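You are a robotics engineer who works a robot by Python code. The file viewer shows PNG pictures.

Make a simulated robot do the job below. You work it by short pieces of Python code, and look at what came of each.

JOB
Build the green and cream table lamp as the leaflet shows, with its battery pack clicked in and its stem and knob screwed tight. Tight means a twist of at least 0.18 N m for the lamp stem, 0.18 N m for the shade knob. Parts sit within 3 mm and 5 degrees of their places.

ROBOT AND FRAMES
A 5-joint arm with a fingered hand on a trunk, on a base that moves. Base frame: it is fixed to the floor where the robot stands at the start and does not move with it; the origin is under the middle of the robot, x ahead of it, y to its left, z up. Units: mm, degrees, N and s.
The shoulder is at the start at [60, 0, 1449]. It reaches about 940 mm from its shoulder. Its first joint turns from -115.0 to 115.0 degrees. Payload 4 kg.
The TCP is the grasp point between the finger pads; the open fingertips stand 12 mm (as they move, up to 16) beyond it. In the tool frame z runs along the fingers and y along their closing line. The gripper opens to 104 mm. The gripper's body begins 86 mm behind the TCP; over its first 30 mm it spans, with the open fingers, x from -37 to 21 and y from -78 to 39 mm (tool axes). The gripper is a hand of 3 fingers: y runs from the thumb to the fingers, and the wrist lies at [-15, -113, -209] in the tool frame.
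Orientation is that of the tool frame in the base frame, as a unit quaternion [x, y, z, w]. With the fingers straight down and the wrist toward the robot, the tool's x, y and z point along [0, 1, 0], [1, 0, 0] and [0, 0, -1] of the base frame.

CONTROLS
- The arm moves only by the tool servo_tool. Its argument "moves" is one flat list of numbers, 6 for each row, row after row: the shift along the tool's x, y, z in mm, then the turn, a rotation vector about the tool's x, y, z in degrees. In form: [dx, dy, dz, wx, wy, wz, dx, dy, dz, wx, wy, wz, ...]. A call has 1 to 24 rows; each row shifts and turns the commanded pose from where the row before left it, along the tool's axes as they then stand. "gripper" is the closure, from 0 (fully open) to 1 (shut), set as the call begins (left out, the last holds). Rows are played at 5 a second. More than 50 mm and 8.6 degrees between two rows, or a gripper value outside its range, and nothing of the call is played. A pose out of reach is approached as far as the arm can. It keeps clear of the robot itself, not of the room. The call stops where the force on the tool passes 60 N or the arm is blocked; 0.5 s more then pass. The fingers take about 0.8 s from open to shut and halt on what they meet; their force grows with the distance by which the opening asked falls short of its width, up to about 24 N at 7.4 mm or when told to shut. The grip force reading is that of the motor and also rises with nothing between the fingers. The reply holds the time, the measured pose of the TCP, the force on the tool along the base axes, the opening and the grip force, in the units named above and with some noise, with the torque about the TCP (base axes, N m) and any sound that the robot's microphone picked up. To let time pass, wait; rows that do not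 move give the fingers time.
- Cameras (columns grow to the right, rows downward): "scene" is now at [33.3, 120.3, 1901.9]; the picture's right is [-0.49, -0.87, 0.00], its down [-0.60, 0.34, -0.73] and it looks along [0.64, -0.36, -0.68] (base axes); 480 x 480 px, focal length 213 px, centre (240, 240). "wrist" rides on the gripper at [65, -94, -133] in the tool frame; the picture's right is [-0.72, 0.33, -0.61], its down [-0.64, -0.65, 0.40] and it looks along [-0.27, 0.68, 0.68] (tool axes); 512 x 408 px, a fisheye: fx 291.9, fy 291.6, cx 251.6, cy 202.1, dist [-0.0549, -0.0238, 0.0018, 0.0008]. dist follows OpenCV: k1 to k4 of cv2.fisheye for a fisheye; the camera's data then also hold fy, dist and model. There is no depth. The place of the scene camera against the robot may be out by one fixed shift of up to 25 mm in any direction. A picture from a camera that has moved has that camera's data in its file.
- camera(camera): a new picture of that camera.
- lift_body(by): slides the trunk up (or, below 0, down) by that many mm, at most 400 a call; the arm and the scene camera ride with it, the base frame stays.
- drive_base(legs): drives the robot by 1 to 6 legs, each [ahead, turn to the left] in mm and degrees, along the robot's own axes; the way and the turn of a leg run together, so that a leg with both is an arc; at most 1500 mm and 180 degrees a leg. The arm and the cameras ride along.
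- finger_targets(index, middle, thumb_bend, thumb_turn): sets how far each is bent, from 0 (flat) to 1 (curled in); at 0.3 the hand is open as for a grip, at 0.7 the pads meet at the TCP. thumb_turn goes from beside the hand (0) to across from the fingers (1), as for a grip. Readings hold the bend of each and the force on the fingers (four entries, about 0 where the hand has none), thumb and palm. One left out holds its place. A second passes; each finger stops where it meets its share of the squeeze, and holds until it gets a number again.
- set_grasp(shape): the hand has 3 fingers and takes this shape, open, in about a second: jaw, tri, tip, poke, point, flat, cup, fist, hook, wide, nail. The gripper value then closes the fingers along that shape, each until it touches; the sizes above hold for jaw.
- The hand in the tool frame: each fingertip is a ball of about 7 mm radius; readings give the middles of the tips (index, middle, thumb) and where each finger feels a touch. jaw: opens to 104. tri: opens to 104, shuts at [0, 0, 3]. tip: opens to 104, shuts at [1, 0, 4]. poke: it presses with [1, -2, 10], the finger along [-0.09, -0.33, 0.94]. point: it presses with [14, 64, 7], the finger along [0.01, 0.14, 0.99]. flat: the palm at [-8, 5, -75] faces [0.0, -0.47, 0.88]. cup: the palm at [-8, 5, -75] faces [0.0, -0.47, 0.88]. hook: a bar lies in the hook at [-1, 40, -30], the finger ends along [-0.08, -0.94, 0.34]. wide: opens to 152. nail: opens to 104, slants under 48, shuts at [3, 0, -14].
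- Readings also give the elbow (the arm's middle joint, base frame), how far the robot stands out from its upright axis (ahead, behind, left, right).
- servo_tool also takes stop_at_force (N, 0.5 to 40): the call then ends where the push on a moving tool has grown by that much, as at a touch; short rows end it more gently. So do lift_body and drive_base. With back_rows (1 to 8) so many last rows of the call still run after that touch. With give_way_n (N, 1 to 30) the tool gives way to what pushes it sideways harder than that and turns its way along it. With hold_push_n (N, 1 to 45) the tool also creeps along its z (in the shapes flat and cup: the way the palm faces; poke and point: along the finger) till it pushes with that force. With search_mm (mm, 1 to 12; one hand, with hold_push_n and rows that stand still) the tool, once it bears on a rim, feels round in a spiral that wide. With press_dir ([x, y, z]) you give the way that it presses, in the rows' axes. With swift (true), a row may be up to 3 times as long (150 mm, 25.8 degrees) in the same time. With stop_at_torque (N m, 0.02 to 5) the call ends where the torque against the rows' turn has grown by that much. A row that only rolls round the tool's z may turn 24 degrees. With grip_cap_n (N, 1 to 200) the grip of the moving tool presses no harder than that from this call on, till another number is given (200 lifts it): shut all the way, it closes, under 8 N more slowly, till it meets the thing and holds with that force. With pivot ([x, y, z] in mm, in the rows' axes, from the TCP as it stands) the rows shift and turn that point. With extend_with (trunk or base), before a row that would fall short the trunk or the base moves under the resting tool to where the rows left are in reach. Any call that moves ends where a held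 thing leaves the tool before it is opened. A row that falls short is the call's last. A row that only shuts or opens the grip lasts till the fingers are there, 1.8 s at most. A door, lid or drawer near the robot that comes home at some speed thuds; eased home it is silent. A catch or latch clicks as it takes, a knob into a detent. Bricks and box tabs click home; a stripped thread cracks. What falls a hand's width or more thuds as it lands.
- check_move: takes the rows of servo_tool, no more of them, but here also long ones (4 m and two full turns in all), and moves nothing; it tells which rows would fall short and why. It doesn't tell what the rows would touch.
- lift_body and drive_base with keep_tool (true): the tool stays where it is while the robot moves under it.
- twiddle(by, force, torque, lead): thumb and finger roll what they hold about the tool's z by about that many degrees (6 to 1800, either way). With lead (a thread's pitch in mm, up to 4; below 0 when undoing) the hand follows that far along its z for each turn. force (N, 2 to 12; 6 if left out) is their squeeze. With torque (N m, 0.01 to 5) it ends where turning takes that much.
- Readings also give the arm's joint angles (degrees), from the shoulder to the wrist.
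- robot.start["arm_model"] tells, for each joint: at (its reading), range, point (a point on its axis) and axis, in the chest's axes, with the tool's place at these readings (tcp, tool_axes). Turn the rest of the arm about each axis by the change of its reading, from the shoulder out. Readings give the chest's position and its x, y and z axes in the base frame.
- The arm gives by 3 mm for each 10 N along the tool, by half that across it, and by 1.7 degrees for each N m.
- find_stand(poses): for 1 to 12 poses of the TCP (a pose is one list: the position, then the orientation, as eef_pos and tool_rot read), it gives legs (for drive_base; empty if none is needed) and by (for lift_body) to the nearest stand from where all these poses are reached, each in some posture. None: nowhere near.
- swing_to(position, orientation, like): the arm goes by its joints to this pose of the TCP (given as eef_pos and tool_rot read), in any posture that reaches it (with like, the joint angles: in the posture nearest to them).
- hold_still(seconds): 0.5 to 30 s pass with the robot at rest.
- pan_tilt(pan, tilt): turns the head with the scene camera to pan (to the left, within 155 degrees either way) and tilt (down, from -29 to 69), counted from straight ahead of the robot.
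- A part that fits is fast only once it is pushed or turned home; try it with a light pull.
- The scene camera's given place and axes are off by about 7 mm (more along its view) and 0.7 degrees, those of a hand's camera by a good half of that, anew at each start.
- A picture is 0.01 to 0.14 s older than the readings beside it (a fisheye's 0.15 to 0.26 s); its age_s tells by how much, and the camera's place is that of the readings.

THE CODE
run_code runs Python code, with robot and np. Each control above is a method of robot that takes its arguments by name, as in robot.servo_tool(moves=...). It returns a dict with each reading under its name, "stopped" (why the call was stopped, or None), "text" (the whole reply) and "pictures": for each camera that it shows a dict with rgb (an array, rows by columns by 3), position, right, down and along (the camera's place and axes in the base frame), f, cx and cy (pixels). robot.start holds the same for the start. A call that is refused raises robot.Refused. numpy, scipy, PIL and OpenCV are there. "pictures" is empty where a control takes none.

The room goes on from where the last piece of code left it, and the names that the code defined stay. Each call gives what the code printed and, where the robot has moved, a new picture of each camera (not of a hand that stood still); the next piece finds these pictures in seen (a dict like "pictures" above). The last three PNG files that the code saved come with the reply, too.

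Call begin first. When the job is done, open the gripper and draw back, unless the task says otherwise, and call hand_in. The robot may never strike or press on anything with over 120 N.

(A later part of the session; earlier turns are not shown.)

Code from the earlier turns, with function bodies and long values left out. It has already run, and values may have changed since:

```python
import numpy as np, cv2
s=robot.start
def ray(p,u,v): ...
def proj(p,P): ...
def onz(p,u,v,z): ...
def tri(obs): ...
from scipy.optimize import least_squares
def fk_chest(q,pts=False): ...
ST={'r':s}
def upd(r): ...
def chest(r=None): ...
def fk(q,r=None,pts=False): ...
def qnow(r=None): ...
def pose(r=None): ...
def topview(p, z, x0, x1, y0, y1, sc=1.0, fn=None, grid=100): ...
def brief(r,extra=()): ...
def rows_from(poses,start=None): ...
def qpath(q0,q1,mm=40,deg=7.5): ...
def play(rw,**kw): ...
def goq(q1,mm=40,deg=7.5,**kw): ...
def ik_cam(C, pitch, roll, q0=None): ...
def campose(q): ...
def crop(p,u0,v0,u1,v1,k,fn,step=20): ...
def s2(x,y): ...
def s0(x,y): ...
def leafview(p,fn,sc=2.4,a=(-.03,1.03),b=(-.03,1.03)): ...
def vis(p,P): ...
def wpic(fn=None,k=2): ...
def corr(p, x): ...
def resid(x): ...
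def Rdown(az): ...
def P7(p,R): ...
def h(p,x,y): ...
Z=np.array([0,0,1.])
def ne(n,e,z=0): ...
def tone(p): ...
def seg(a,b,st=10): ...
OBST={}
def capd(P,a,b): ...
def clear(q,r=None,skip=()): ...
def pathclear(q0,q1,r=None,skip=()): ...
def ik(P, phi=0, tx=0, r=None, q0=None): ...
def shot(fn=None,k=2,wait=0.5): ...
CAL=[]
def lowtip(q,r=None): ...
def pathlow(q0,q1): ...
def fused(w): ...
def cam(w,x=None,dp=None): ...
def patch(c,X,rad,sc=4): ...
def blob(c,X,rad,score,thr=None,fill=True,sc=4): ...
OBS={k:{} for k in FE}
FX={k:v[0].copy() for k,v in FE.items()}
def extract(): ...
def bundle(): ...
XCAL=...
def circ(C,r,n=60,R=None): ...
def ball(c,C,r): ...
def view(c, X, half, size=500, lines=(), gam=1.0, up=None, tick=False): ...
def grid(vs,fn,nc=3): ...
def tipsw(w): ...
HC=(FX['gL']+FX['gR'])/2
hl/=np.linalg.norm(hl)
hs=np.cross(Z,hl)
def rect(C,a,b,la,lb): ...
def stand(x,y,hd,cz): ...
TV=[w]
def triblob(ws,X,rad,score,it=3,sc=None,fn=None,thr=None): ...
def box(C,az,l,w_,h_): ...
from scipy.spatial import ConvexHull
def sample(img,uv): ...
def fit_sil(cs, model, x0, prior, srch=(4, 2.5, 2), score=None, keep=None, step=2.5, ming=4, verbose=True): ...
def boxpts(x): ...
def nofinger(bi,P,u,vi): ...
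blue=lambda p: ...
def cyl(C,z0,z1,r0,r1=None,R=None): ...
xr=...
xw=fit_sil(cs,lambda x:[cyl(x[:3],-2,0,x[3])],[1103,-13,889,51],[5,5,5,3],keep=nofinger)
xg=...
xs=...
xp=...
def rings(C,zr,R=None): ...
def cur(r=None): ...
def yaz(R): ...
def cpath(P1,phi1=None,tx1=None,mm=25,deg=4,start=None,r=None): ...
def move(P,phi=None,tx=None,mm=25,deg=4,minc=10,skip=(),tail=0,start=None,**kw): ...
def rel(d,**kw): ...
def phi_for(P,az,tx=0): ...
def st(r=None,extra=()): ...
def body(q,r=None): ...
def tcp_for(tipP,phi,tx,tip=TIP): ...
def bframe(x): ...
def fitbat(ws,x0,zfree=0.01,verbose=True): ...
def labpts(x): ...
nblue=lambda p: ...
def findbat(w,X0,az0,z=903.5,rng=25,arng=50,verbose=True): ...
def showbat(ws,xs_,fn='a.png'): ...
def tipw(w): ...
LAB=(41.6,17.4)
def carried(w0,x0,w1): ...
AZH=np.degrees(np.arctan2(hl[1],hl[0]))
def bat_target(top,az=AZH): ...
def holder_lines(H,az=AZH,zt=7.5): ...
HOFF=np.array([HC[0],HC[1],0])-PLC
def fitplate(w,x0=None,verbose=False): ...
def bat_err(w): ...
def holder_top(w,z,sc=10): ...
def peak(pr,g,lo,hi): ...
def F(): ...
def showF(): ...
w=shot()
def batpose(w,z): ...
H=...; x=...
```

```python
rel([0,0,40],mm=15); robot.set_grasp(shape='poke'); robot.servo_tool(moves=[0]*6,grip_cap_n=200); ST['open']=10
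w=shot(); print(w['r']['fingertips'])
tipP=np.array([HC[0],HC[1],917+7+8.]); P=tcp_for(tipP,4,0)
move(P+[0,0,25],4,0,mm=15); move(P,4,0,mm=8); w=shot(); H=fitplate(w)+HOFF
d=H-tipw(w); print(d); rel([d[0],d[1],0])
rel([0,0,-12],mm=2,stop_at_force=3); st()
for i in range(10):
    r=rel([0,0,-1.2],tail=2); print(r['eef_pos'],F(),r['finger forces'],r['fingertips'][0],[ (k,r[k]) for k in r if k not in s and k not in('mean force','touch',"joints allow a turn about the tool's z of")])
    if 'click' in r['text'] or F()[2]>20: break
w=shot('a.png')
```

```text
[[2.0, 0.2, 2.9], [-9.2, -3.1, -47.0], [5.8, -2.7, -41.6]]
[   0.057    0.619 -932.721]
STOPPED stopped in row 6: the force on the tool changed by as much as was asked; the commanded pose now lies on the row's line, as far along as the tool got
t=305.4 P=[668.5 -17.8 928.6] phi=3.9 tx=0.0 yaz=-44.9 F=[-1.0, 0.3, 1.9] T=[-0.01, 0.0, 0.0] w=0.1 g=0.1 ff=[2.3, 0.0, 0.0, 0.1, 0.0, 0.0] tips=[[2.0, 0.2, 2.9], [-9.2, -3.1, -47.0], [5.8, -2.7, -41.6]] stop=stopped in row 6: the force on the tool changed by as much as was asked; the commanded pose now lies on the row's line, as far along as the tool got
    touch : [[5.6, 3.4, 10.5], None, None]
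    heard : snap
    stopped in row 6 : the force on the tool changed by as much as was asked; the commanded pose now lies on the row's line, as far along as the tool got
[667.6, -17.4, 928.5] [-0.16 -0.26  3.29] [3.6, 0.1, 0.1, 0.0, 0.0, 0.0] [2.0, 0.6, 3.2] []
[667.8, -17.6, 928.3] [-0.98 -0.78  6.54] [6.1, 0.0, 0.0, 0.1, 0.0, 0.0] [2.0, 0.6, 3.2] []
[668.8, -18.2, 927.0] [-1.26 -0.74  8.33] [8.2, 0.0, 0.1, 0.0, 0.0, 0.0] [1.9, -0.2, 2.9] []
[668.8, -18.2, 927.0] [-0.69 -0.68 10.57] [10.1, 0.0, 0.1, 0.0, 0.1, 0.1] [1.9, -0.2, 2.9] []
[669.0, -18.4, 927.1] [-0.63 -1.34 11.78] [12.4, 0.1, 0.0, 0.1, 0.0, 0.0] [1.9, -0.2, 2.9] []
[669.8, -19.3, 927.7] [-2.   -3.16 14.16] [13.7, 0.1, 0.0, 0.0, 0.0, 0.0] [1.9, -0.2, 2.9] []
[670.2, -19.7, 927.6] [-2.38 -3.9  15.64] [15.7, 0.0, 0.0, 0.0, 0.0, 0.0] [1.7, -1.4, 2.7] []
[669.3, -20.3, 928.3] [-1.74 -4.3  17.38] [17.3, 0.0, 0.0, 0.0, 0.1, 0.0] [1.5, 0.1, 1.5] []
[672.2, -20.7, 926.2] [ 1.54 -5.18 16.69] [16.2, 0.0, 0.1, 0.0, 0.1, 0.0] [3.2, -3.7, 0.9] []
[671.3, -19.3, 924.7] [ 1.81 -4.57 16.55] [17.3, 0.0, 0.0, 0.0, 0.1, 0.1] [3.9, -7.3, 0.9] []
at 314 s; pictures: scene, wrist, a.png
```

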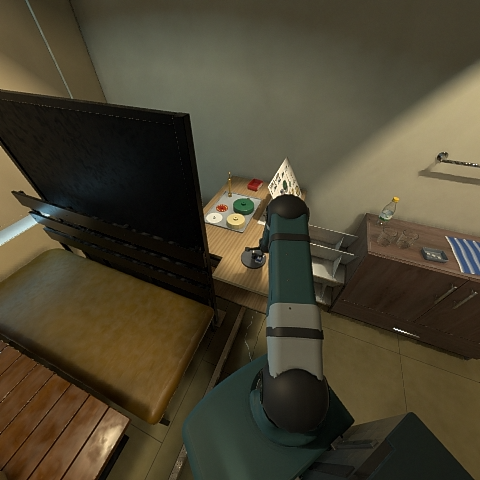

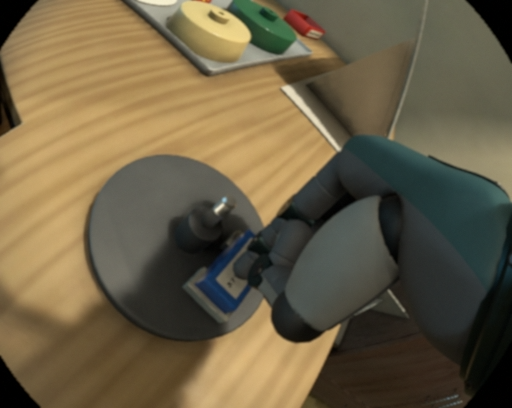

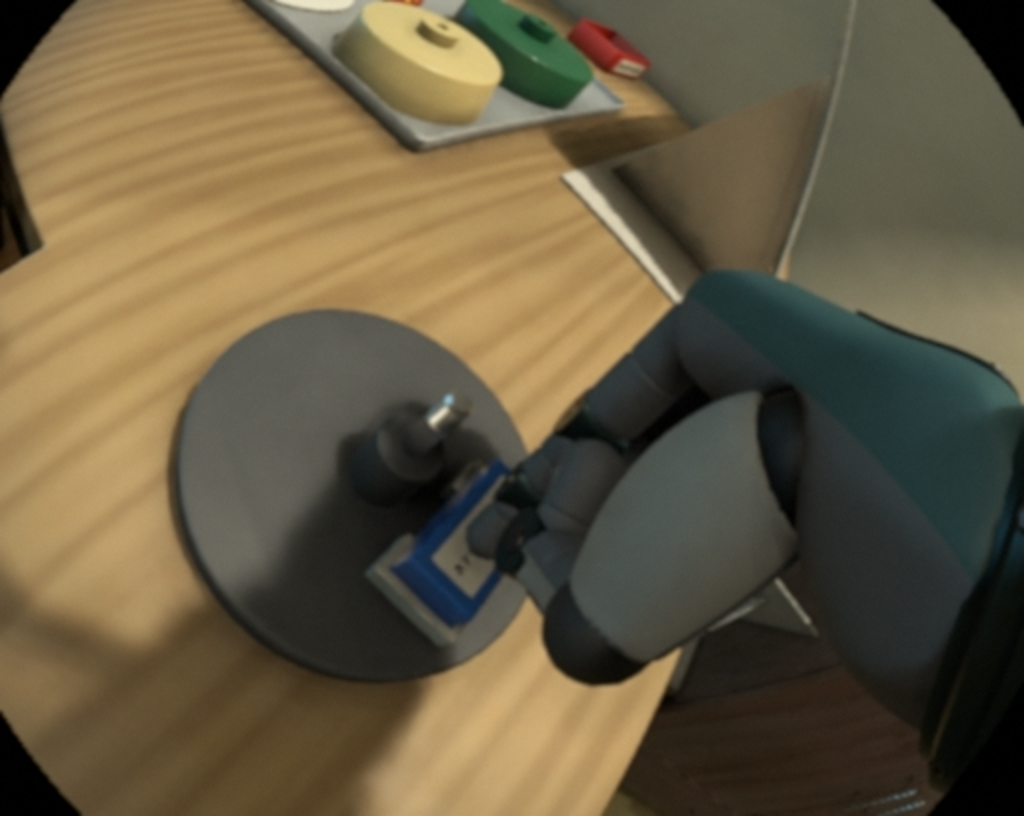

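```python
rel([0,0,14],mm=4); rel([0,0,40],mm=10); robot.set_grasp(shape='tri'); ST['open']=52
BV=[]
for P,f,t in(([660,-10,960],10,0),([650,10,965],-15,0),([690,-10,990],20,20)):
    move(P,f,t); BV.append(shot())
x=fit_sil([cam(w) for w in BV],labpts,[HC[0],HC[1],916.5,AZH,*LAB],[3,3,3,5,.1,.1],srch=(3,2.5,2),score=lambda p:-nblue(p))
for w in BV:
    for z in (915,917): batpose(w,z)
grid([view(cam(w),HC+[0,0,15],45,600,holder_lines(fitplate(w)+HOFF,zt=10.2),gam=.7) for w in BV],'a.png',3)
```

```text
fit [672.62 -17.18 916.86 -58.48  41.51  17.59] sd [0.05 0.12 0.19 0.2  0.14 0.08] n 158 med 0.24
fit [672.88 -17.96 915.   -58.21  42.06  17.79] sd [0.05 0.06 0.   0.19 0.14 0.08] n 60 med 0.05
z 915 off long/short 1.71 -0.34 yaw 0.12
fit [672.55 -16.78 917.   -58.21  41.59  17.6 ] sd [0.05 0.06 0.   0.19 0.14 0.07] n 60 med 0.05
z 917 off long/short 0.53 0.01 yaw 0.12
fit [672.97 -19.66 915.   -58.27  42.05  17.94] sd [0.08 0.11 0.   0.24 0.25 0.1 ] n 48 med 0.05
z 915 off long/short 2.97 -0.24 yaw 0.06
fit [671.95 -17.74 917.   -58.27  41.51  17.71] sd [0.08 0.11 0.   0.24 0.25 0.09] n 48 med 0.06
z 917 off long/short 0.8 -0.09 yaw 0.06
fit [672.38 -17.72 915.   -58.53  41.69  17.82] sd [0.08 0.11 0.   0.28 0.26 0.11] n 51 med 0.09
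z 915 off long/short 0.64 -0.37 yaw -0.21
fit [672.64 -17.33 917.   -58.54  41.35  17.67] sd [0.08 0.11 0.   0.28 0.25 0.11] n 51 med 0.09
z 917 off long/short 0.44 0.05 yaw -0.21
at 326 s; pictures: scene, wrist, a.png
```

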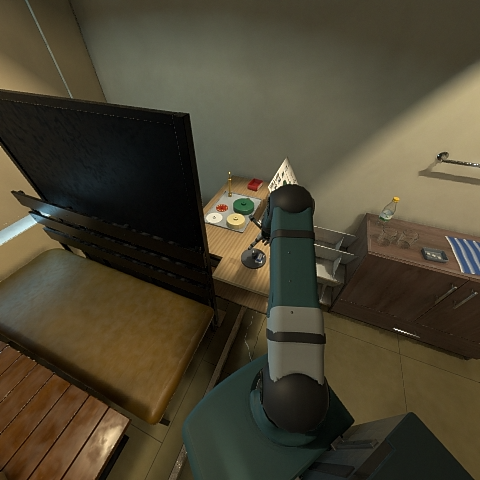

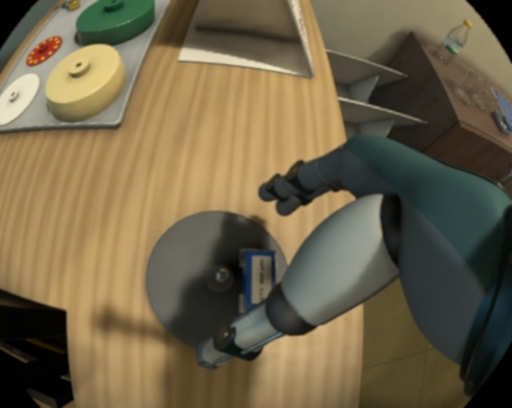

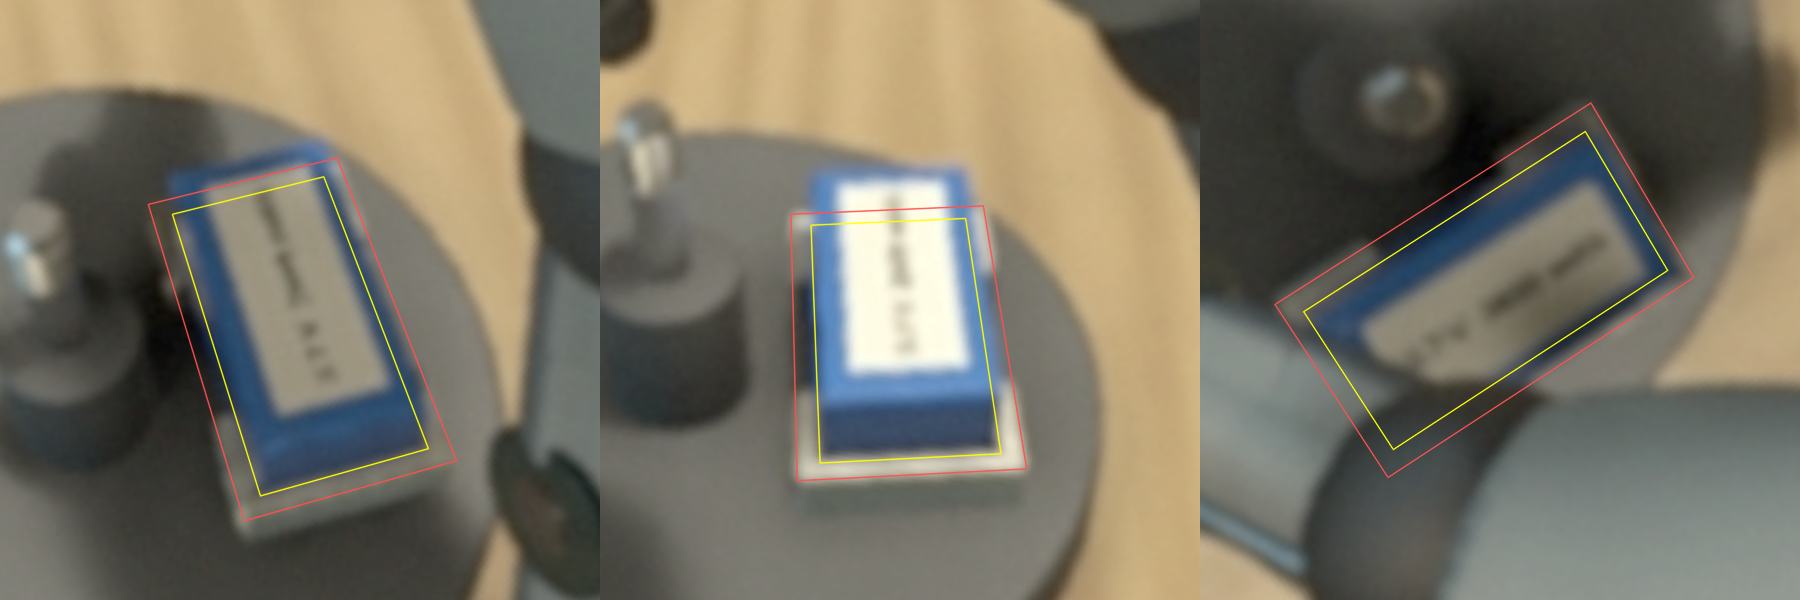

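```python
robot.set_grasp(shape='tip'); robot.servo_tool(moves=[0]*6,gripper=0.40); ST['open']=38
TT2=np.array([0,-0.3,3.5]); G=np.array([HC[0],HC[1],914.8]); f=phi_for(G,AZH); P=tcp_for(G,f,0,TT2)
move(P+[0,0,40],f,0); move(P+[0,0,12],f,0,mm=8); w=shot(); H=fitplate(w)+HOFF; p,R=cam(w)['fp']
d=H+914.8*Z-(p+R@TT2); print(d); rel([d[0],d[1],0]); rel([0,0,d[2]],mm=3,stop_at_force=2); w=shot(); st()
p,R=cam(w)['fp']; print(p+R@TT2-(fitplate(w)+HOFF))
r=robot.servo_tool(moves=[0]*12,gripper=0.58,grip_cap_n=4); w=shot(); st()
for i in range(5):
    r=rel([0,0,1.0],tail=3); print(r['eef_pos'],F(),r['finger forces'],r.get('heard'),r['stopped'])
    if F()[2]<-2: break
w=shot(); st(); x,H=batpose(w,917)
```

```text
[ -0.8     2.754 -12.21 ]
t=334.3 P=[670.4 -16.4 919.7] phi=14.2 tx=-0.2 yaz=-58.3 F=[-0.02, -0.03, -0.03] T=[-0.01, 0.04, 0.0] w=60.7 g=0.1 ff=[0.0, 0.0, 0.1, 0.1, 0.0, 0.0] tips=[[-0.8, 37.9, 3.4], [-8.7, -4.2, -45.8], [0.0, -39.7, 2.6]] stop=None
[ -0.113   0.465 915.682]
t=336.3 P=[670.5 -16.8 919.7] phi=14.1 tx=-0.1 yaz=-58.3 F=[0.81, -1.37, -0.05] T=[0.03, 0.04, 0.0] w=46.3 g=3.4 ff=[4.6, 0.0, 0.1, 0.0, 2.9, 0.0] tips=[[-0.4, 30.0, 3.4], [-9.3, -3.0, -55.2], [-0.1, -31.4, 2.8]] stop=None
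    touch : [[-0.9, 25.8, 4.4], None, [0.3, -23.7, 3.0]]
[670.4, -16.2, 920.0] [ 1.16 -2.57 -0.91] [5.0, 0.1, 0.1, 0.1, 2.3, 0.0] None None
[671.7, -16.2, 921.7] [ 0.44 -1.25 -1.51] [4.0, 0.0, 0.0, 0.1, 2.8, 0.0] None None
[670.0, -16.8, 922.1] [ 0.46 -0.86 -1.27] [3.1, 0.0, 0.0, 0.1, 2.3, 0.0] None None
[671.3, -18.2, 923.3] [ 0.95 -1.27  1.23] [3.0, 0.1, 0.0, 0.1, 1.3, 0.1] None None
[669.9, -17.7, 923.3] [ 0.77 -1.13  1.69] [2.1, 0.1, 0.0, 0.0, 0.6, 0.1] None None
t=342.0 P=[669.9 -17.6 922.9] phi=14.2 tx=-0.2 yaz=-58.3 F=[0.51, -1.63, 1.22] T=[-0.02, -0.01, -0.02] w=45.0 g=4.1 ff=[2.0, 0.0, 0.1, 0.1, 0.9, 0.0] tips=[[0.7, 29.9, 4.5], [-9.1, -3.1, -48.5], [0.0, -29.7, 3.0]] stop=None
    touch : [[-0.6, 25.9, 7.5], None, [-2.0, -23.9, 6.5]]
fit [671.65 -17.01 917.   -58.35  41.13  17.45] sd [0.05 0.06 0.   0.16 0.14 0.06] n 68 med 0.06
z 917 off long/short 0.75 -0.08 yaw -0.02
at 342 s; pictures: scene, wrist
```

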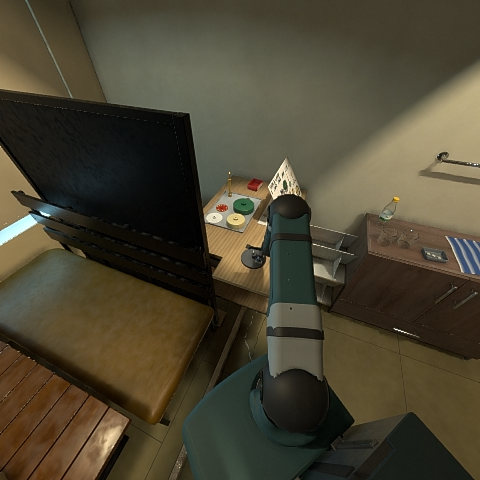

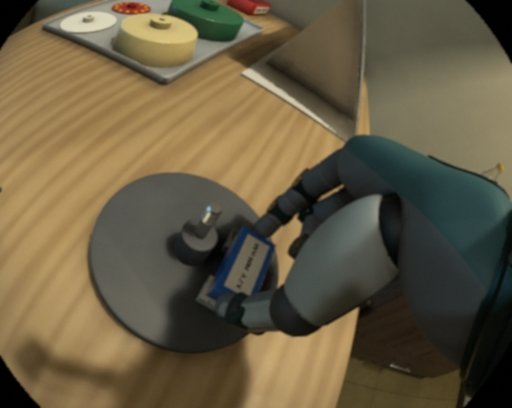

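```python
robot.servo_tool(moves=[0]*6,gripper=0.42); w=shot(); H=fitplate(w)+HOFF; p,R=cam(w)['fp']
d=H+913.2*Z+1.0*hl-(p+R@TT2); print(d); rel([d[0],d[1],0]); rel([0,0,d[2]],mm=1.5,stop_at_force=2); w=shot(); st()
p,R=cam(w)['fp']; print(p+R@TT2-(fitplate(w)+HOFF))
r=robot.servo_tool(moves=[0]*12,gripper=0.58,grip_cap_n=6); w=shot(); st(); showF()
for i in range(5):
    f=F(); r=rel(np.array([0.3*f[0],0.3*f[1],0.9]),tail=3); print(r['eef_pos'],F(),r['finger forces'],r.get('touch'),r.get('heard'),r['stopped'])
    if F()[2]<-2.5: break
w=shot(); st(); x,H=batpose(w,917)
```

```text
[ 1.086 -1.584 -7.306]
t=345.9 P=[672.3 -18.6 916.2] phi=14.1 tx=-0.2 yaz=-58.4 F=[-0.34, 0.14, 0.14] T=[-0.02, -0.02, -0.03] w=61.6 g=0.1 ff=[0.1, 0.1, 0.1, 0.0, 0.0, 0.0] tips=[[0.6, 36.7, 3.3], [-8.4, -4.9, -48.1], [0.0, -38.3, 2.8]] stop=None
[  0.937  -0.65  912.743]
t=347.9 P=[672.7 -18.5 916. ] phi=14.1 tx=-0.2 yaz=-58.3 F=[0.83, -0.02, -0.37] T=[-0.03, -0.02, 0.01] w=45.5 g=4.1 ff=[4.6, 0.0, 0.0, 0.0, 4.8, 0.0] tips=[[0.0, 28.6, 4.1], [-8.6, -3.1, -57.4], [-0.4, -32.0, 2.8]] stop=None
    touch : [[0.6, 23.8, 4.2], None, [-0.1, -26.6, 3.3]]
   F long 0.45 short 0.70 z -0.37 [4.6, 0.0, 0.0, 0.0, 4.8, 0.0] [672.7, -18.5, 916.0] {}
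[672.5, -18.6, 916.3] [ 0.5   0.88 -2.39] [4.9, 0.0, 0.0, 0.0, 5.7, 0.1] [[0.5, 23.4, 3.8], None, [-0.3, -26.2, 3.0]] None None
[673.1, -18.0, 916.2] [-0.34  0.26 -3.72] [4.8, 0.1, 0.1, 0.0, 5.8, 0.1] [[-0.1, 24.4, 4.5], None, [0.1, -25.5, 2.8]] None None
t=350.3 P=[673.2 -18.  916.2] phi=14.1 tx=-0.2 yaz=-58.3 F=[-0.34, 1.08, -4.36] T=[0.0, -0.01, -0.03] w=45.2 g=5.5 ff=[4.8, 0.0, 0.0, 0.0, 6.0, 0.0] tips=[[0.0, 28.6, 4.1], [-8.8, -3.4, -57.3], [-0.4, -32.0, 2.8]] stop=None
    touch : [[0.2, 23.8, 3.9], None, [0.1, -25.6, 3.7]]
fit [672.69 -16.96 917.   -58.2   41.28  17.36] sd [0.04 0.06 0.   0.15 0.13 0.06] n 71 med 0.06
z 917 off long/short 0.57 0.07 yaw 0.13
at 350 s; pictures: scene, wrist
```

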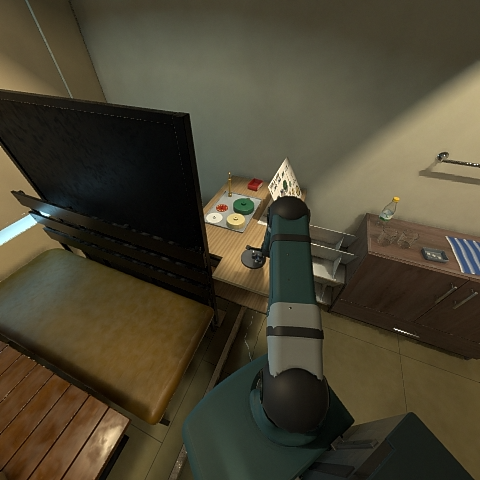

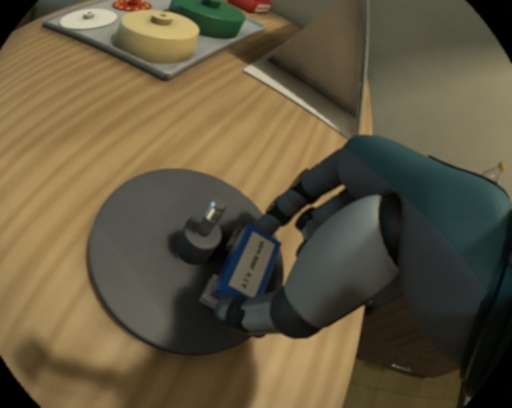

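```python
rel([0,0,-1.8],tail=1); robot.servo_tool(moves=[0]*6,gripper=0.40); rel([0,0,30],mm=8); move([600,80,1080],0,0); st()
# refine the leaflet's top-left corner from the calibration views
for i,uv in((1,(430,353)),(2,(484,115)),(8,(428,5)),(9,(440,111)),(11,(374,344))): print(i,proj(cam(CAL[i]),np.array([877,-217,1148.])).round(1),uv)
X,e=tri([(cam(CAL[i]),*uv) for i,uv in((1,(430,353)),(2,(484,115)),(8,(428,5)),(9,(440,111)),(11,(374,344)))]); print(X,tone(X),e)
```

```text
t=355.5 P=[ 601.8   77.9 1081.7] phi=0.2 tx=0.2 yaz=-36.3 F=[-0.2, -0.7, 0.4] T=[0.02, -0.01, 0.02] w=63.3 g=0.1 ff=[0.0, 0.1, 0.1, 0.1, 0.0, 0.0] tips=[[-0.2, 37.1, 3.8], [-8.1, -4.3, -48.1], [0.2, -39.4, 4.3]] stop=None
1 [433.6 348.5] (430, 353)
2 [485.  107.3] (484, 115)
8 [424.3  -0.5] (428, 5)
9 [459.8 105.5] (440, 111)
11 [374.8 337.6] (374, 344)
[ 845.484 -193.11  1139.426] [ 619.994  606.417 1139.426] [array([-0.8, -2.5]), array([-8.8, -7.8]), array([-4.7,  4.3]), array([17.7,  0.2]), array([-3.7, -2.9])]
at 355 s; pictures: scene, wrist
```

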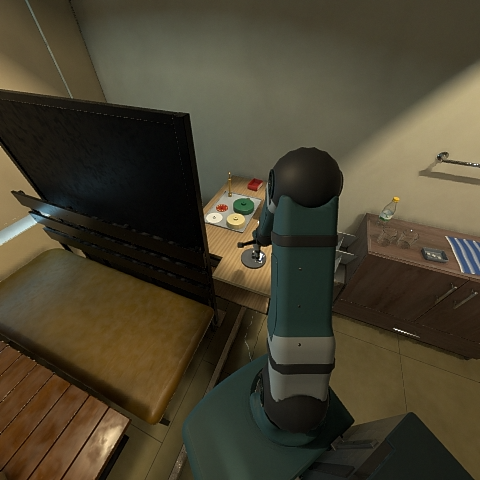

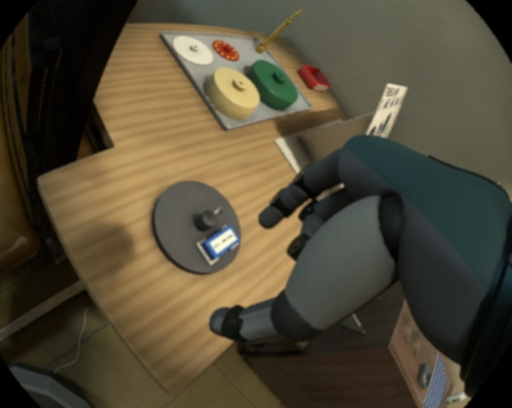

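```python
w=shot()
X,e=tri([(cam(CAL[i]),*uv) for i,uv in((1,(430,353)),(2,(484,115)),(8,(428,5)),(9,(464,111)),(11,(374,344)))]+[(cam(w),388,84)]); print(X,tone(X),np.abs(e).max()); LTL=tone(X)
OBST['leaflet']=np.concatenate([seg(ne(483,e,884),ne(LTL[0],e,LTL[2]+2)) for e in np.arange(LTL[1]-2,1035,10)])
ST['open']=30
GC=np.array([xg[0],xg[1],933.])
for (bn,be,hd) in [(350,240,0),(330,160,-10),(330,80,-15),(330,20,-25),(330,340,0)]:
    b=ne(bn,be); print('base',b.round(),hd)
    for cz in (1300,1400):
        r_=stand(b[0],b[1],hd,cz); o=[]
        for f,t in((0,0),(0,6),(-15,0),(-30,0),(0,12)):
            q,er=ik(GC,f,t,r=r_); o.append((round(q[2]),round(er),*clear(q,r_)))
        print('  ',cz,o)
```

```text
[ 870.656 -222.012 1145.02 ] [ 626.355  644.212 1145.02 ] 2.0
base [424. -22.   0.] 0
   1300 [(93, 0, 21.4, 'leaflet', 'fore'), (88, 0, 36.3, 'leaflet', 'fore'), (94, 0, 25.9, 'leaflet', 'fore'), (99, 0, 19.9, 'leaflet', 'fore'), (82, 0, 50.6, 'leaflet', 'fore')]
   1400 [(83, 0, 23.7, 'leaflet', 'fore'), (78, 0, 38.7, 'leaflet', 'fore'), (84, 0, 28.3, 'leaflet', 'fore'), (88, 0, 21.4, 'leaflet', 'fore'), (73, 0, 53.3, 'leaflet', 'fore')]
base [365.  36.   0.] -10
   1300 [(73, 0, 17.8, 'leaflet', 'fore'), (67, 0, 30.1, 'leaflet', 'fore'), (75, 0, 24.5, 'leaflet', 'fore'), (81, 0, 23.5, 'leaflet', 'fore'), (59, 0, 40.6, 'leaflet', 'fore')]
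   1400 [(61, 0, 19.6, 'leaflet', 'fore'), (54, 0, 32.3, 'leaflet', 'fore'), (63, 0, 26.0, 'leaflet', 'fore'), (69, 0, 24.2, 'leaflet', 'fore'), (44, 0, 42.4, 'leaflet', 'fore')]
base [323. 104.   0.] -15
   1300 [(49, 0, 17.8, 'leaflet', 'fore'), (36, 0, 22.7, 'leaflet', 'fore'), (51, 0, 27.5, 'leaflet', 'fore'), (60, 0, 32.6, 'leaflet', 'fore'), (14, 4, 19.7, 'leaflet', 'fore')]
   1400 [(24, 0, 16.2, 'leaflet', 'fore'), (14, 9, 19.0, 'leaflet', 'fore'), (31, 0, 26.8, 'leaflet', 'fore'), (43, 0, 32.6, 'leaflet', 'fore'), (14, 20, 23.6, 'leaflet', 'fore')]
base [292. 155.   0.] -25
   1300 [(14, 9, 16.0, 'leaflet', 'fore'), (14, 21, 17.4, 'leaflet', 'fore'), (14, 5, 28.1, 'leaflet', 'fore'), (34, 0, 38.1, 'leaflet', 'fore'), (14, 33, 19.2, 'leaflet', 'fore')]
   1400 [(14, 28, 15.8, 'leaflet', 'fore'), (14, 38, 18.1, 'leaflet', 'fore'), (14, 25, 28.3, 'leaflet', 'fore'), (14, 14, 39.1, 'leaflet', 'fore'), (14, 49, 21.3, 'leaflet', 'fore')]
base [ 459. -117.    0.] 0
   1300 [(106, 0, 14.1, 'leaflet', 'fore'), (102, 0, 31.4, 'leaflet', 'fore'), (107, 0, 16.9, 'leaflet', 'fore'), (111, 0, 2.9, 'leaflet', 'fore'), (97, 0, 48.5, 'leaflet', 'fore')]
   1400 [(96, 0, 16.3, 'leaflet', 'fore'), (93, 0, 33.7, 'leaflet', 'fore'), (97, 0, 19.3, 'leaflet', 'fore'), (100, 0, 5.6, 'leaflet', 'fore'), (88, 0, 51.0, 'leaflet', 'fore')]
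at 356 s; pictures: scene, wrist
```

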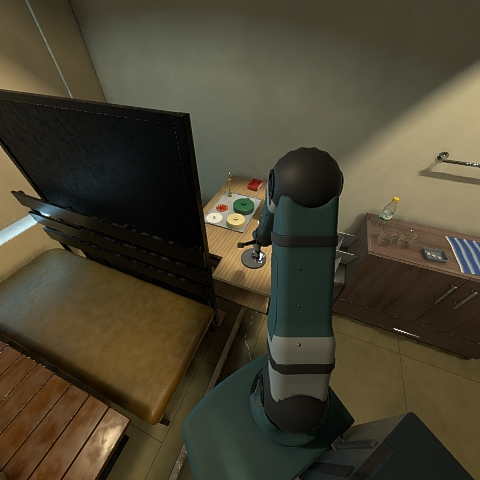

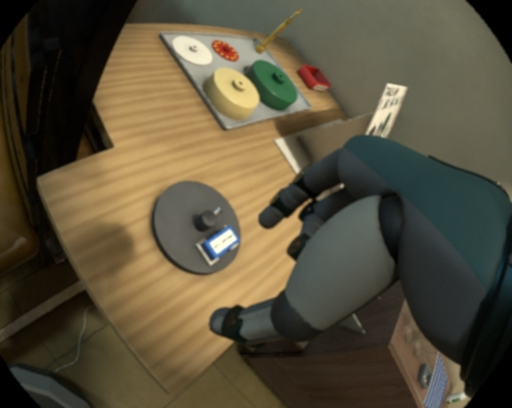

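```python
r=brief(robot.lift_body(by=100))
r=brief(goq([5,18,132,-6.9,0]))
r=brief(robot.drive_base(legs=[[0,-79],[383,0]]),['robot x, y, heading'])
def drive_to(x,y,hd=None):
    c,Rc=chest(); h0=np.degrees(np.arctan2(Rc[1,0],Rc[0,0])); d=np.array([x,y])-c[:2]; a=np.degrees(np.arctan2(d[1],d[0])); L=np.linalg.norm(d)
    t=(a-h0+180)%360-180
    if abs(t)>100: t=(t+360)%360-180; L=-L
    legs=([[0,float(t)]] if abs(t)>0.7 else [])+[[float(L),0]]
    if hd is not None: legs.append([0,float((hd-h0-t+180)%360-180)])
    return legs
print(drive_to(427,-21))
```

```text
time=357.8; eef_pos=[601.8, 78.0, 1180.4]; wrist_force=[-0.8, 0.2, -0.2]; torque=[-0.03, -0.01, 0.02]; width=63.3; grip_force=0.0; joint angles=[29.5, 28.4, 0.0, 122.1, 0.0, -7.3, 0.3] | stopped: None
time=359.4; eef_pos=[630.8, 289.3, 1214.8]; wrist_force=[0.0, -0.6, -0.1]; torque=[0.03, 0.0, 0.02]; width=63.3; grip_force=0.0; joint angles=[5.2, 17.6, 0.0, 132.3, 0.0, -6.9, -0.2] | stopped: None
    joints allow a turn about the tool's z of [0.0, 0.0]
time=365.5; eef_pos=[163.8, -526.7, 1214.8]; wrist_force=[-0.4, 0.5, 0.4]; torque=[-0.03, 0.0, -0.02]; width=63.3; grip_force=0.0; joint angles=[5.1, 17.6, 0.0, 132.2, 0.0, -6.7, -0.1]; robot x, y, heading=[149.6, -8.2, -85.2] | stopped: None
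[[0, 82.29405289088476], [278.0994426459715, 0]]
at 365 s; pictures: scene, wrist
```

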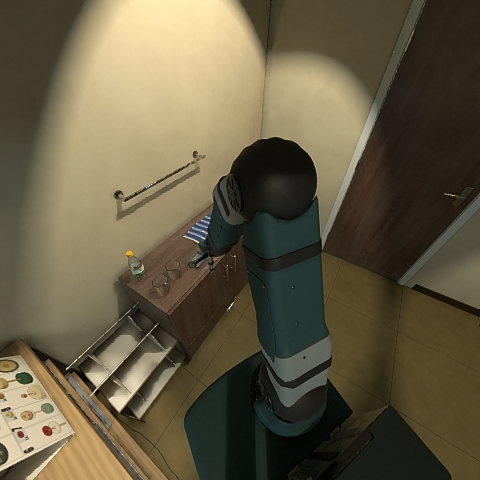

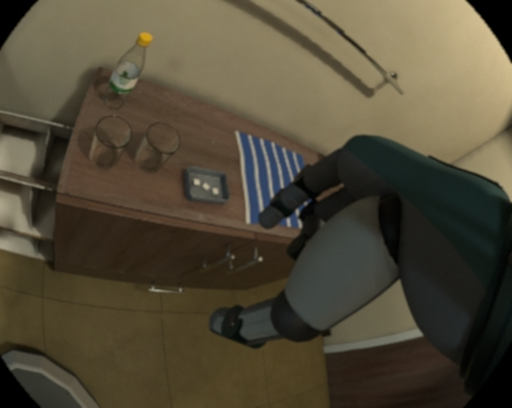

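```python
r=brief(robot.drive_base(legs=[[0,82.3]]),['robot x, y, heading']); upd(robot.pan_tilt(pan=-10,tilt=45))
robot.set_grasp(shape='tri'); ST['open']=52
SV=[]
for P,f,t in(([700,0,990],0,0),([690,-20,970],-25,0),([690,0,1000],15,15),([660,-20,965],0,-10)):
    move(P,f,t); SV.append(shot())
for w in SV: print(fitplate(w,verbose=True))
grid([view(cam(w),[700.4,0.3,932],30,600,rings(fitplate(w)[:2],[(920,11),(947,4),(936,4),(895.5,11)]),gam=.7) for w in SV],'a.png',2)
```

```text
time=369.4; eef_pos=[665.6, -70.3, 1215.2]; wrist_force=[0.0, -0.3, 0.0]; torque=[-0.02, 0.02, 0.0]; width=63.3; grip_force=0.1; joint angles=[5.0, 17.6, 0.0, 132.2, 0.0, -6.7, -0.1]; robot x, y, heading=[147.9, -5.7, -4.2] | stopped: None
fit [699.94   0.78 883.87 895.13  65.5 ] sd [0.04 0.05 0.   0.   0.03] n 150 med 0.09
[699.94    0.778   0.   ]
fit [699.3    0.94 883.87 895.13  65.4 ] sd [0.05 0.04 0.   0.   0.04] n 189 med 0.15
[699.302   0.935   0.   ]
fit [700.78   0.9  883.87 895.13  65.69] sd [0.06 0.06 0.   0.   0.04] n 121 med 0.11
[700.779   0.9     0.   ]
fit [698.64   1.62 883.87 895.13  65.15] sd [0.05 0.05 0.   0.   0.04] n 174 med 0.16
[698.64    1.622   0.   ]
at 385 s; pictures: scene, wrist, a.png
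```

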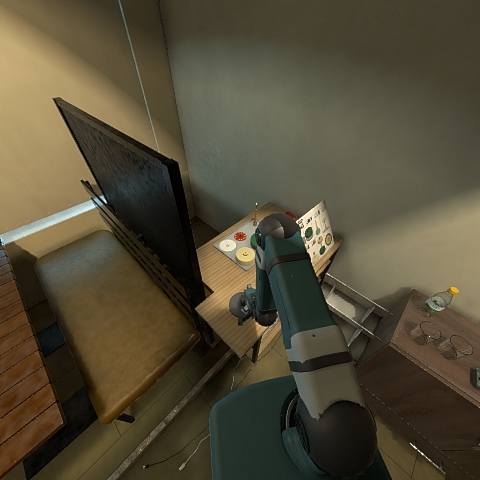

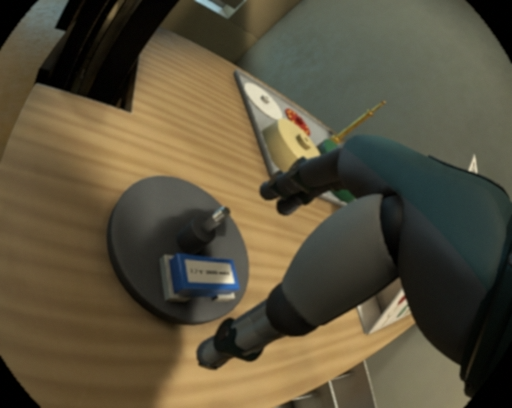

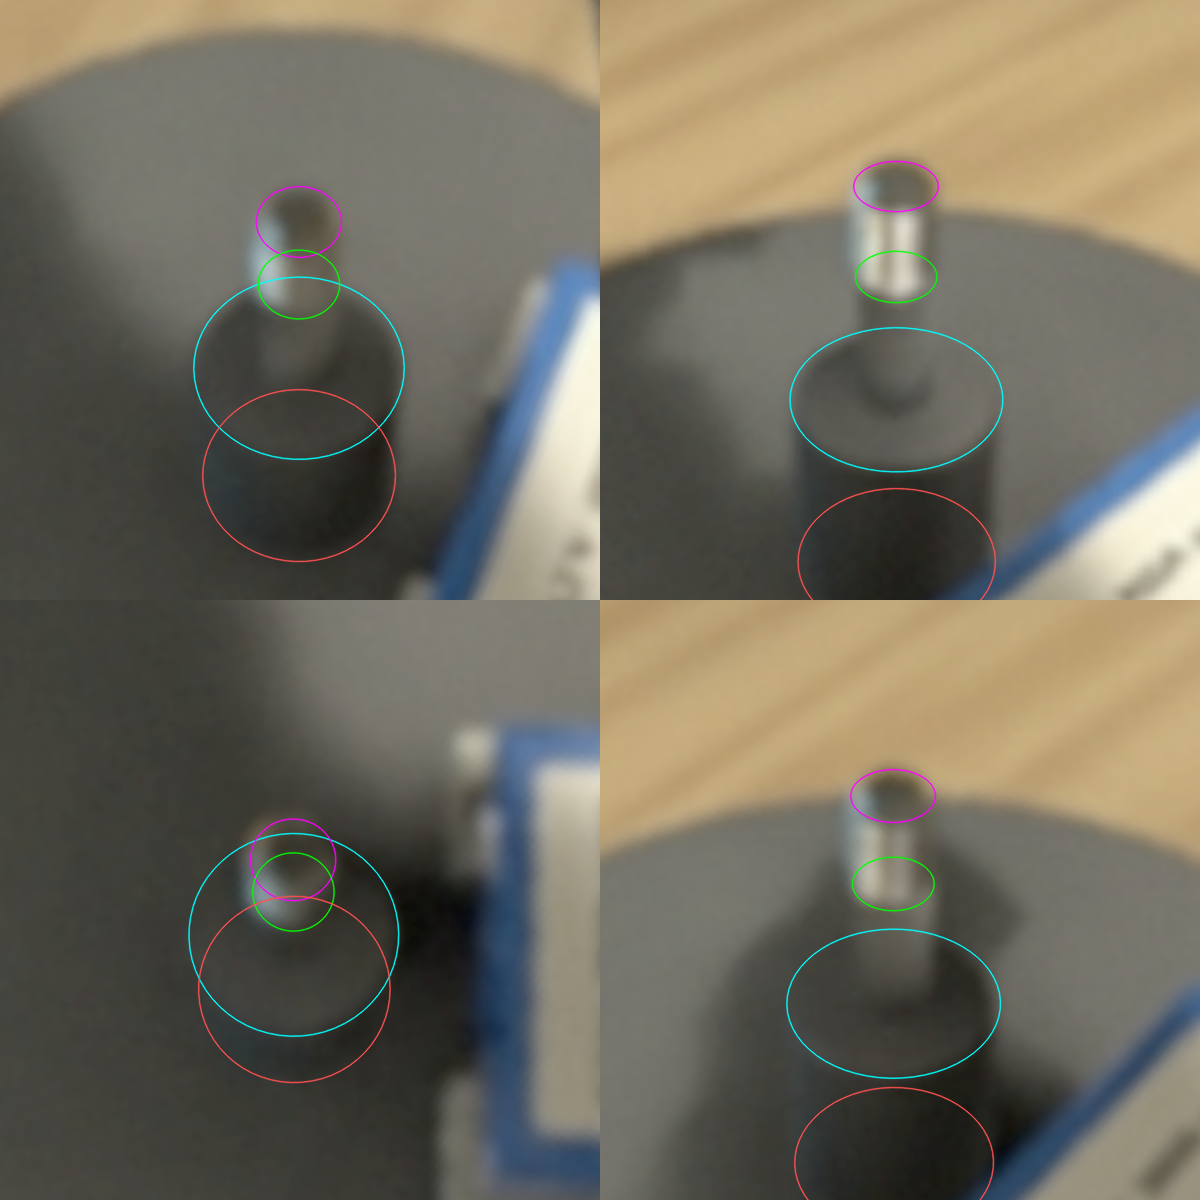

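```python
def edges(c,P,score,keep,sr=2.5,step=5):
    img=c['rgb'].astype(float); uv=proj(c,P); hv=ConvexHull(uv).vertices; cen=uv[hv].mean(0); I=[];Jx=[];T=[]; acc=0
    for a,b in zip(hv,np.roll(hv,-1)):
        L=np.linalg.norm(uv[b]-uv[a])
        while acc<L: I.append(a);Jx.append(b);T.append(acc/L); acc+=step
        acc-=L
    I=np.array(I);Jx=np.array(Jx);T=np.array(T)[:,None]
    P3=P[I]*(1-T)+P[Jx]*T; u=proj(c,P3); d=proj(c,P3+0.01*(P[Jx]-P[I]))-u; d/=np.linalg.norm(d,axis=1)[:,None]+1e-12
    nrm=np.stack([d[:,1],-d[:,0]],1); nrm*=np.sign(((u-cen)*nrm).sum(1))[:,None]
    ts=np.arange(-sr-1,sr+1.01,.25); prof=sum(sample(img,u[:,None]+ts[None,:,None]*nrm[:,None]+k*d[:,None]) for k in(-1,0,1))/3
    sc_=score(prof); g=(sc_[:,:-8]-sc_[:,8:])/2; tt=ts[4:-4]; j=g.argmax(1); gm=g.max(1)
    wgt=np.clip(g-0.7*gm[:,None],0,None)*(np.abs(tt[None]-tt[j][:,None])<2); te=(wgt*tt).sum(1)/(wgt.sum(1)+1e-9)
    ok=(gm>6)&(j>0)&(j<len(tt)-1)&(u[:,0]>6)&(u[:,0]<506)&(u[:,1]>6)&(u[:,1]<402)&keep(sample(img,u+5*nrm),sample(img,u-4*nrm))
    return I[ok],Jx[ok],T[ok],(u+te[:,None]*nrm)[ok],nrm[ok]
wood=lambda o,i:(o[:,0]>1.25*o[:,2])&(o[:,0]>60)&(np.abs(i[:,0]-i[:,2])<14)
PW=CAL+SV+BV+[w]
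ED=[]
for w_ in PW:
    pc=fitplate(w_); ED.append(edges(cam(w_),cyl(pc,xp[2],xp[3],xp[4]),lambda p:-p[...,0],wood))
print([len(e[0]) for e in ED])
N=len(PW); ks=list(FX)
def f(v):
    x=v[:6]; pl=v[6:12]; X=v[12:24].reshape(-1,3); D=v[24:].reshape(N,6); P=cyl([pl[0],pl[1],0],pl[2],pl[3],pl[4]); out=[]
    cs_=[cam(w_,x,D[i]) for i,w_ in enumerate(PW)]
    for c,(I,Jx,T,ed,n) in zip(cs_,ED): out.append((((proj(c,P[I]*(1-T)+P[Jx]*T)-ed)*n).sum(1)+pl[5])/0.5)
    for j,k in enumerate(ks):
        for i,(uv,_) in OBS[k].items(): out.append((proj(cs_[i],X[j])-uv)/0.2)
    return np.concatenate(out+[(D[:,:3]/0.45).ravel(),(D[:,3:]/0.06).ravel(),x[:3]/0.5,x[3:]/4])
v0=np.r_[XCAL,xp,0,np.ravel([FX[k] for k in ks]),np.zeros(6*N)]
o=least_squares(f,v0,loss='soft_l1',max_nfev=15); sd=np.sqrt(np.diag(np.linalg.inv(o.jac.T@o.jac)))
print(XCAL,o.x[:6],sd[:6]); print(o.x[6:12],sd[6:12]); print(o.x[12:24].reshape(-1,3)); print(o.x[24:].reshape(N,6)[:,:3].round(1).T)
```

```text
[69, 73, 49, 65, 24, 48, 61, 35, 54, 49, 59, 49, 73, 88, 58, 81, 76, 74, 55, 81]
[-0.077 -0.216  0.201  1.699  3.274  6.757] [-0.154 -0.484  0.108  0.949  4.115  5.519] [0.075 0.078 0.08  0.349 0.48  0.597]
[700.736   0.342 882.891 894.3    65.856   0.048] [0.244 0.191 0.623 0.577 0.351 0.27 ]
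[[ 663.426   -3.94   896.03 ]
 [ 680.199  -31.091  896.132]
 [1164.494 -106.84   884.651]
 [1104.349  -12.388  887.652]]
[[ 0.1 -0.2 -0.2  0.7  0.  -0.4  0.2  0.2 -0.1 -0.2  0.2  0.   0.2  0.2 -0.2  0.3 -0.5 -0.3 -0.2  0.3]
 [-0.3 -0.   0.5  0.  -0.1  0.3 -0.7  0.1  0.6  0.7 -0.2  0.7  0.2 -0.4 -0.1 -0.4 -0.4  0.4 -0.1 -0.4]
 [ 0.9 -0.3  1.1  0.2 -0.7  0.3  0.4 -0.6 -0.2 -0.  -0.5 -0.3  0.  -0.1 -0.1  0.8  0.  -0.3 -0.4  0.8]]
at 385 s; pictures: none, as the robot has not moved
```

```python
XCAL=o.x[:6].copy(); xp=o.x[6:11].copy(); PLC=np.array([xp[0],xp[1],0])
print([fitplate(w_).round(1)[:2].tolist() for w_ in SV+BV])
cs=[cam(w) for w in TV[1:]]; cs2=cs+[cam(TV[0])]+[cam(CAL[i]) for i in(2,5,8,10)]
xr=fit_sil(cs,lambda x:[cyl(x[:3],-2,0,x[3])],xr,[5,5,5,3],score=lambda p:2*(p[...,0]-p[...,1]),keep=nofinger)
xw=fit_sil(cs,lambda x:[cyl(x[:3],-2,0,x[3])],xw,[5,5,5,3],keep=nofinger)
green=lambda p:150*(p[...,1]-p[...,0])/(p.sum(-1)/3+15)
xg=fit_sil(cs2,lambda x:[cyl([x[0],x[1],0],x[2],x[3],x[4],x[5])],xg,[8,8,5,8,5,5],score=green,keep=nofinger)
xs=fit_sil(cs2,lambda x:[cyl([x[0],x[1],0],x[2],x[3],x[4],x[5])],xs,[8,8,5,8,5,5],score=lambda p:2*(p[...,0]-p[...,2]),keep=nofinger)
r=brief(goq([3,18,132,-6.9,0]))
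r=brief(robot.drive_base(legs=drive_to(427,-21)),['robot x, y, heading'])
r=brief(robot.lift_body(by=-40))
move([1050,-170,1120],0,0); GV=[shot()]
move([1075,-219,1010],0,0); GV.append(shot()); st(); print(clear(qnow()))
```

```text
[[700.5, 0.1], [700.7, 0.7], [701.0, 0.4], [699.8, 1.0], [701.2, 0.6], [701.2, -0.3], [700.9, 0.4]]
fit [1165.65 -107.93  887.01   39.55] sd [0.08 0.05 0.16 0.04] n 488 med 0.27
fit [1106.46  -12.96  888.3    50.82] sd [0.06 0.05 0.17 0.04] n 592 med 0.25
fit [1074.33 -220.    884.35  916.23   67.94   70.3 ] sd [0.07 0.12 0.26 0.2  0.16 0.09] n 554 med 0.43
fit [985.66 -92.4  884.06 916.49  59.35  55.13] sd [0.05 0.05 0.17 0.16 0.06 0.07] n 754 med 0.37
time=386.6; eef_pos=[666.0, -52.6, 1215.2]; wrist_force=[1.0, 0.5, -0.5]; torque=[-0.01, -0.01, -0.01]; width=101.9; grip_force=0.1; joint angles=[2.9, 17.4, 0.0, 132.8, 0.0, -7.3, 0.5] | stopped: None
    joints allow a turn about the tool's z of [0.0, 0.0]
time=389.2; eef_pos=[948.5, -60.7, 1213.7]; wrist_force=[-0.4, 0.3, -0.3]; torque=[-0.02, 0.01, 0.01]; width=101.9; grip_force=0.1; joint angles=[3.0, 17.5, 0.0, 132.7, 0.0, -7.2, 0.4]; robot x, y, heading=[432.3, -19.3, -3.5] | stopped: None
time=390.2; eef_pos=[948.5, -60.2, 1173.6]; wrist_force=[-0.2, -0.3, -0.2]; torque=[-0.02, 0.01, -0.01]; width=101.9; grip_force=0.0; joint angles=[2.9, 17.9, 0.0, 132.7, 0.0, -7.7, 0.5] | stopped: None
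t=395.1 P=[1077.  -220.5 1011.2] phi=0.1 tx=0.0 yaz=-19.8 F=[-0.02, -0.44, -0.32] T=[0.01, 0.03, -0.01] w=101.9 g=0.0 ff=[0.0, 0.1, 0.0, 0.0, 0.0, 0.0] tips=[[9.5, 58.3, 1.7], [-8.8, 58.7, 4.5], [0.4, -58.7, 2.0]] stop=None
(57.1, 'leaflet', 'fore')
at 395 s; pictures: scene, wrist
```

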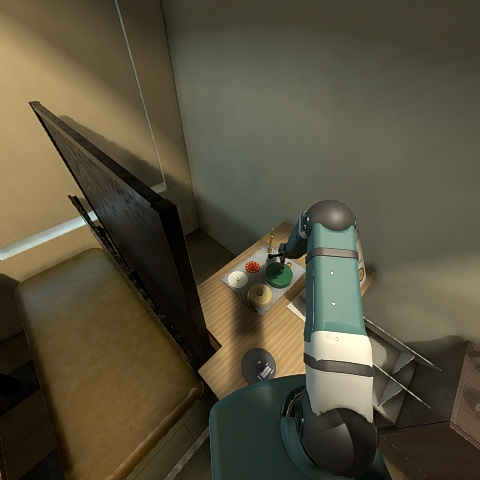

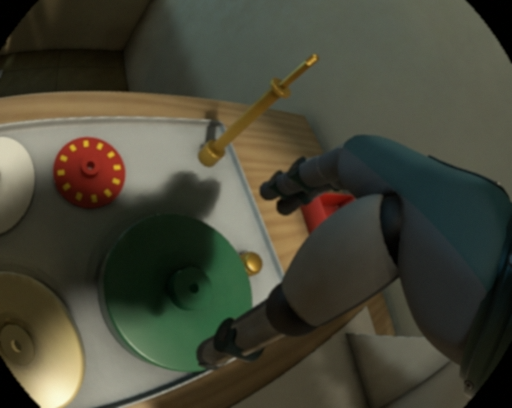

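```python
move([1075,-219,990],0,20); GV.append(shot())
move([1075,-219,965],0,0); GV.append(shot()); print(clear(qnow()))
dark=lambda i:-i.sum(-1)
X,e=triblob(GV[1:]+[TV[4],TV[5]],[1075,-219,935],9,dark,fn='b.png'); print(X,e); GH=X
xg=fit_sil([cam(w) for w in GV+[TV[0],TV[4],TV[5],TV[6],CAL[8],CAL[2]]],lambda x:[cyl([x[0],x[1],0],x[2],x[3],x[4],x[5])],[GH[0],GH[1],884,920,70,69],[8,8,5,8,5,5],srch=(4,2.5,2),score=green,keep=nofinger)
grid([view(cam(w),[*GH[:2],915],85,600,rings(GH[:2],[(884,70),(921,69),(921,16),(GH[2],16),(GH[2],4.5)]),gam=.7) for w in GV[1:]+[TV[5],CAL[8],CAL[2]]],'a.png',3)
```

```text
(33.3, 'leaflet', 'fore')
[1074.859 -218.393  937.571] [3.3 1.  0.6 0.6 1. ]
fit [1074.02 -219.26  884.27  920.18   67.26   69.05] sd [0.04 0.09 0.25 0.2  0.13 0.08] n 935 med 0.51
at 399 s; pictures: scene, wrist, b.png, a.png
```

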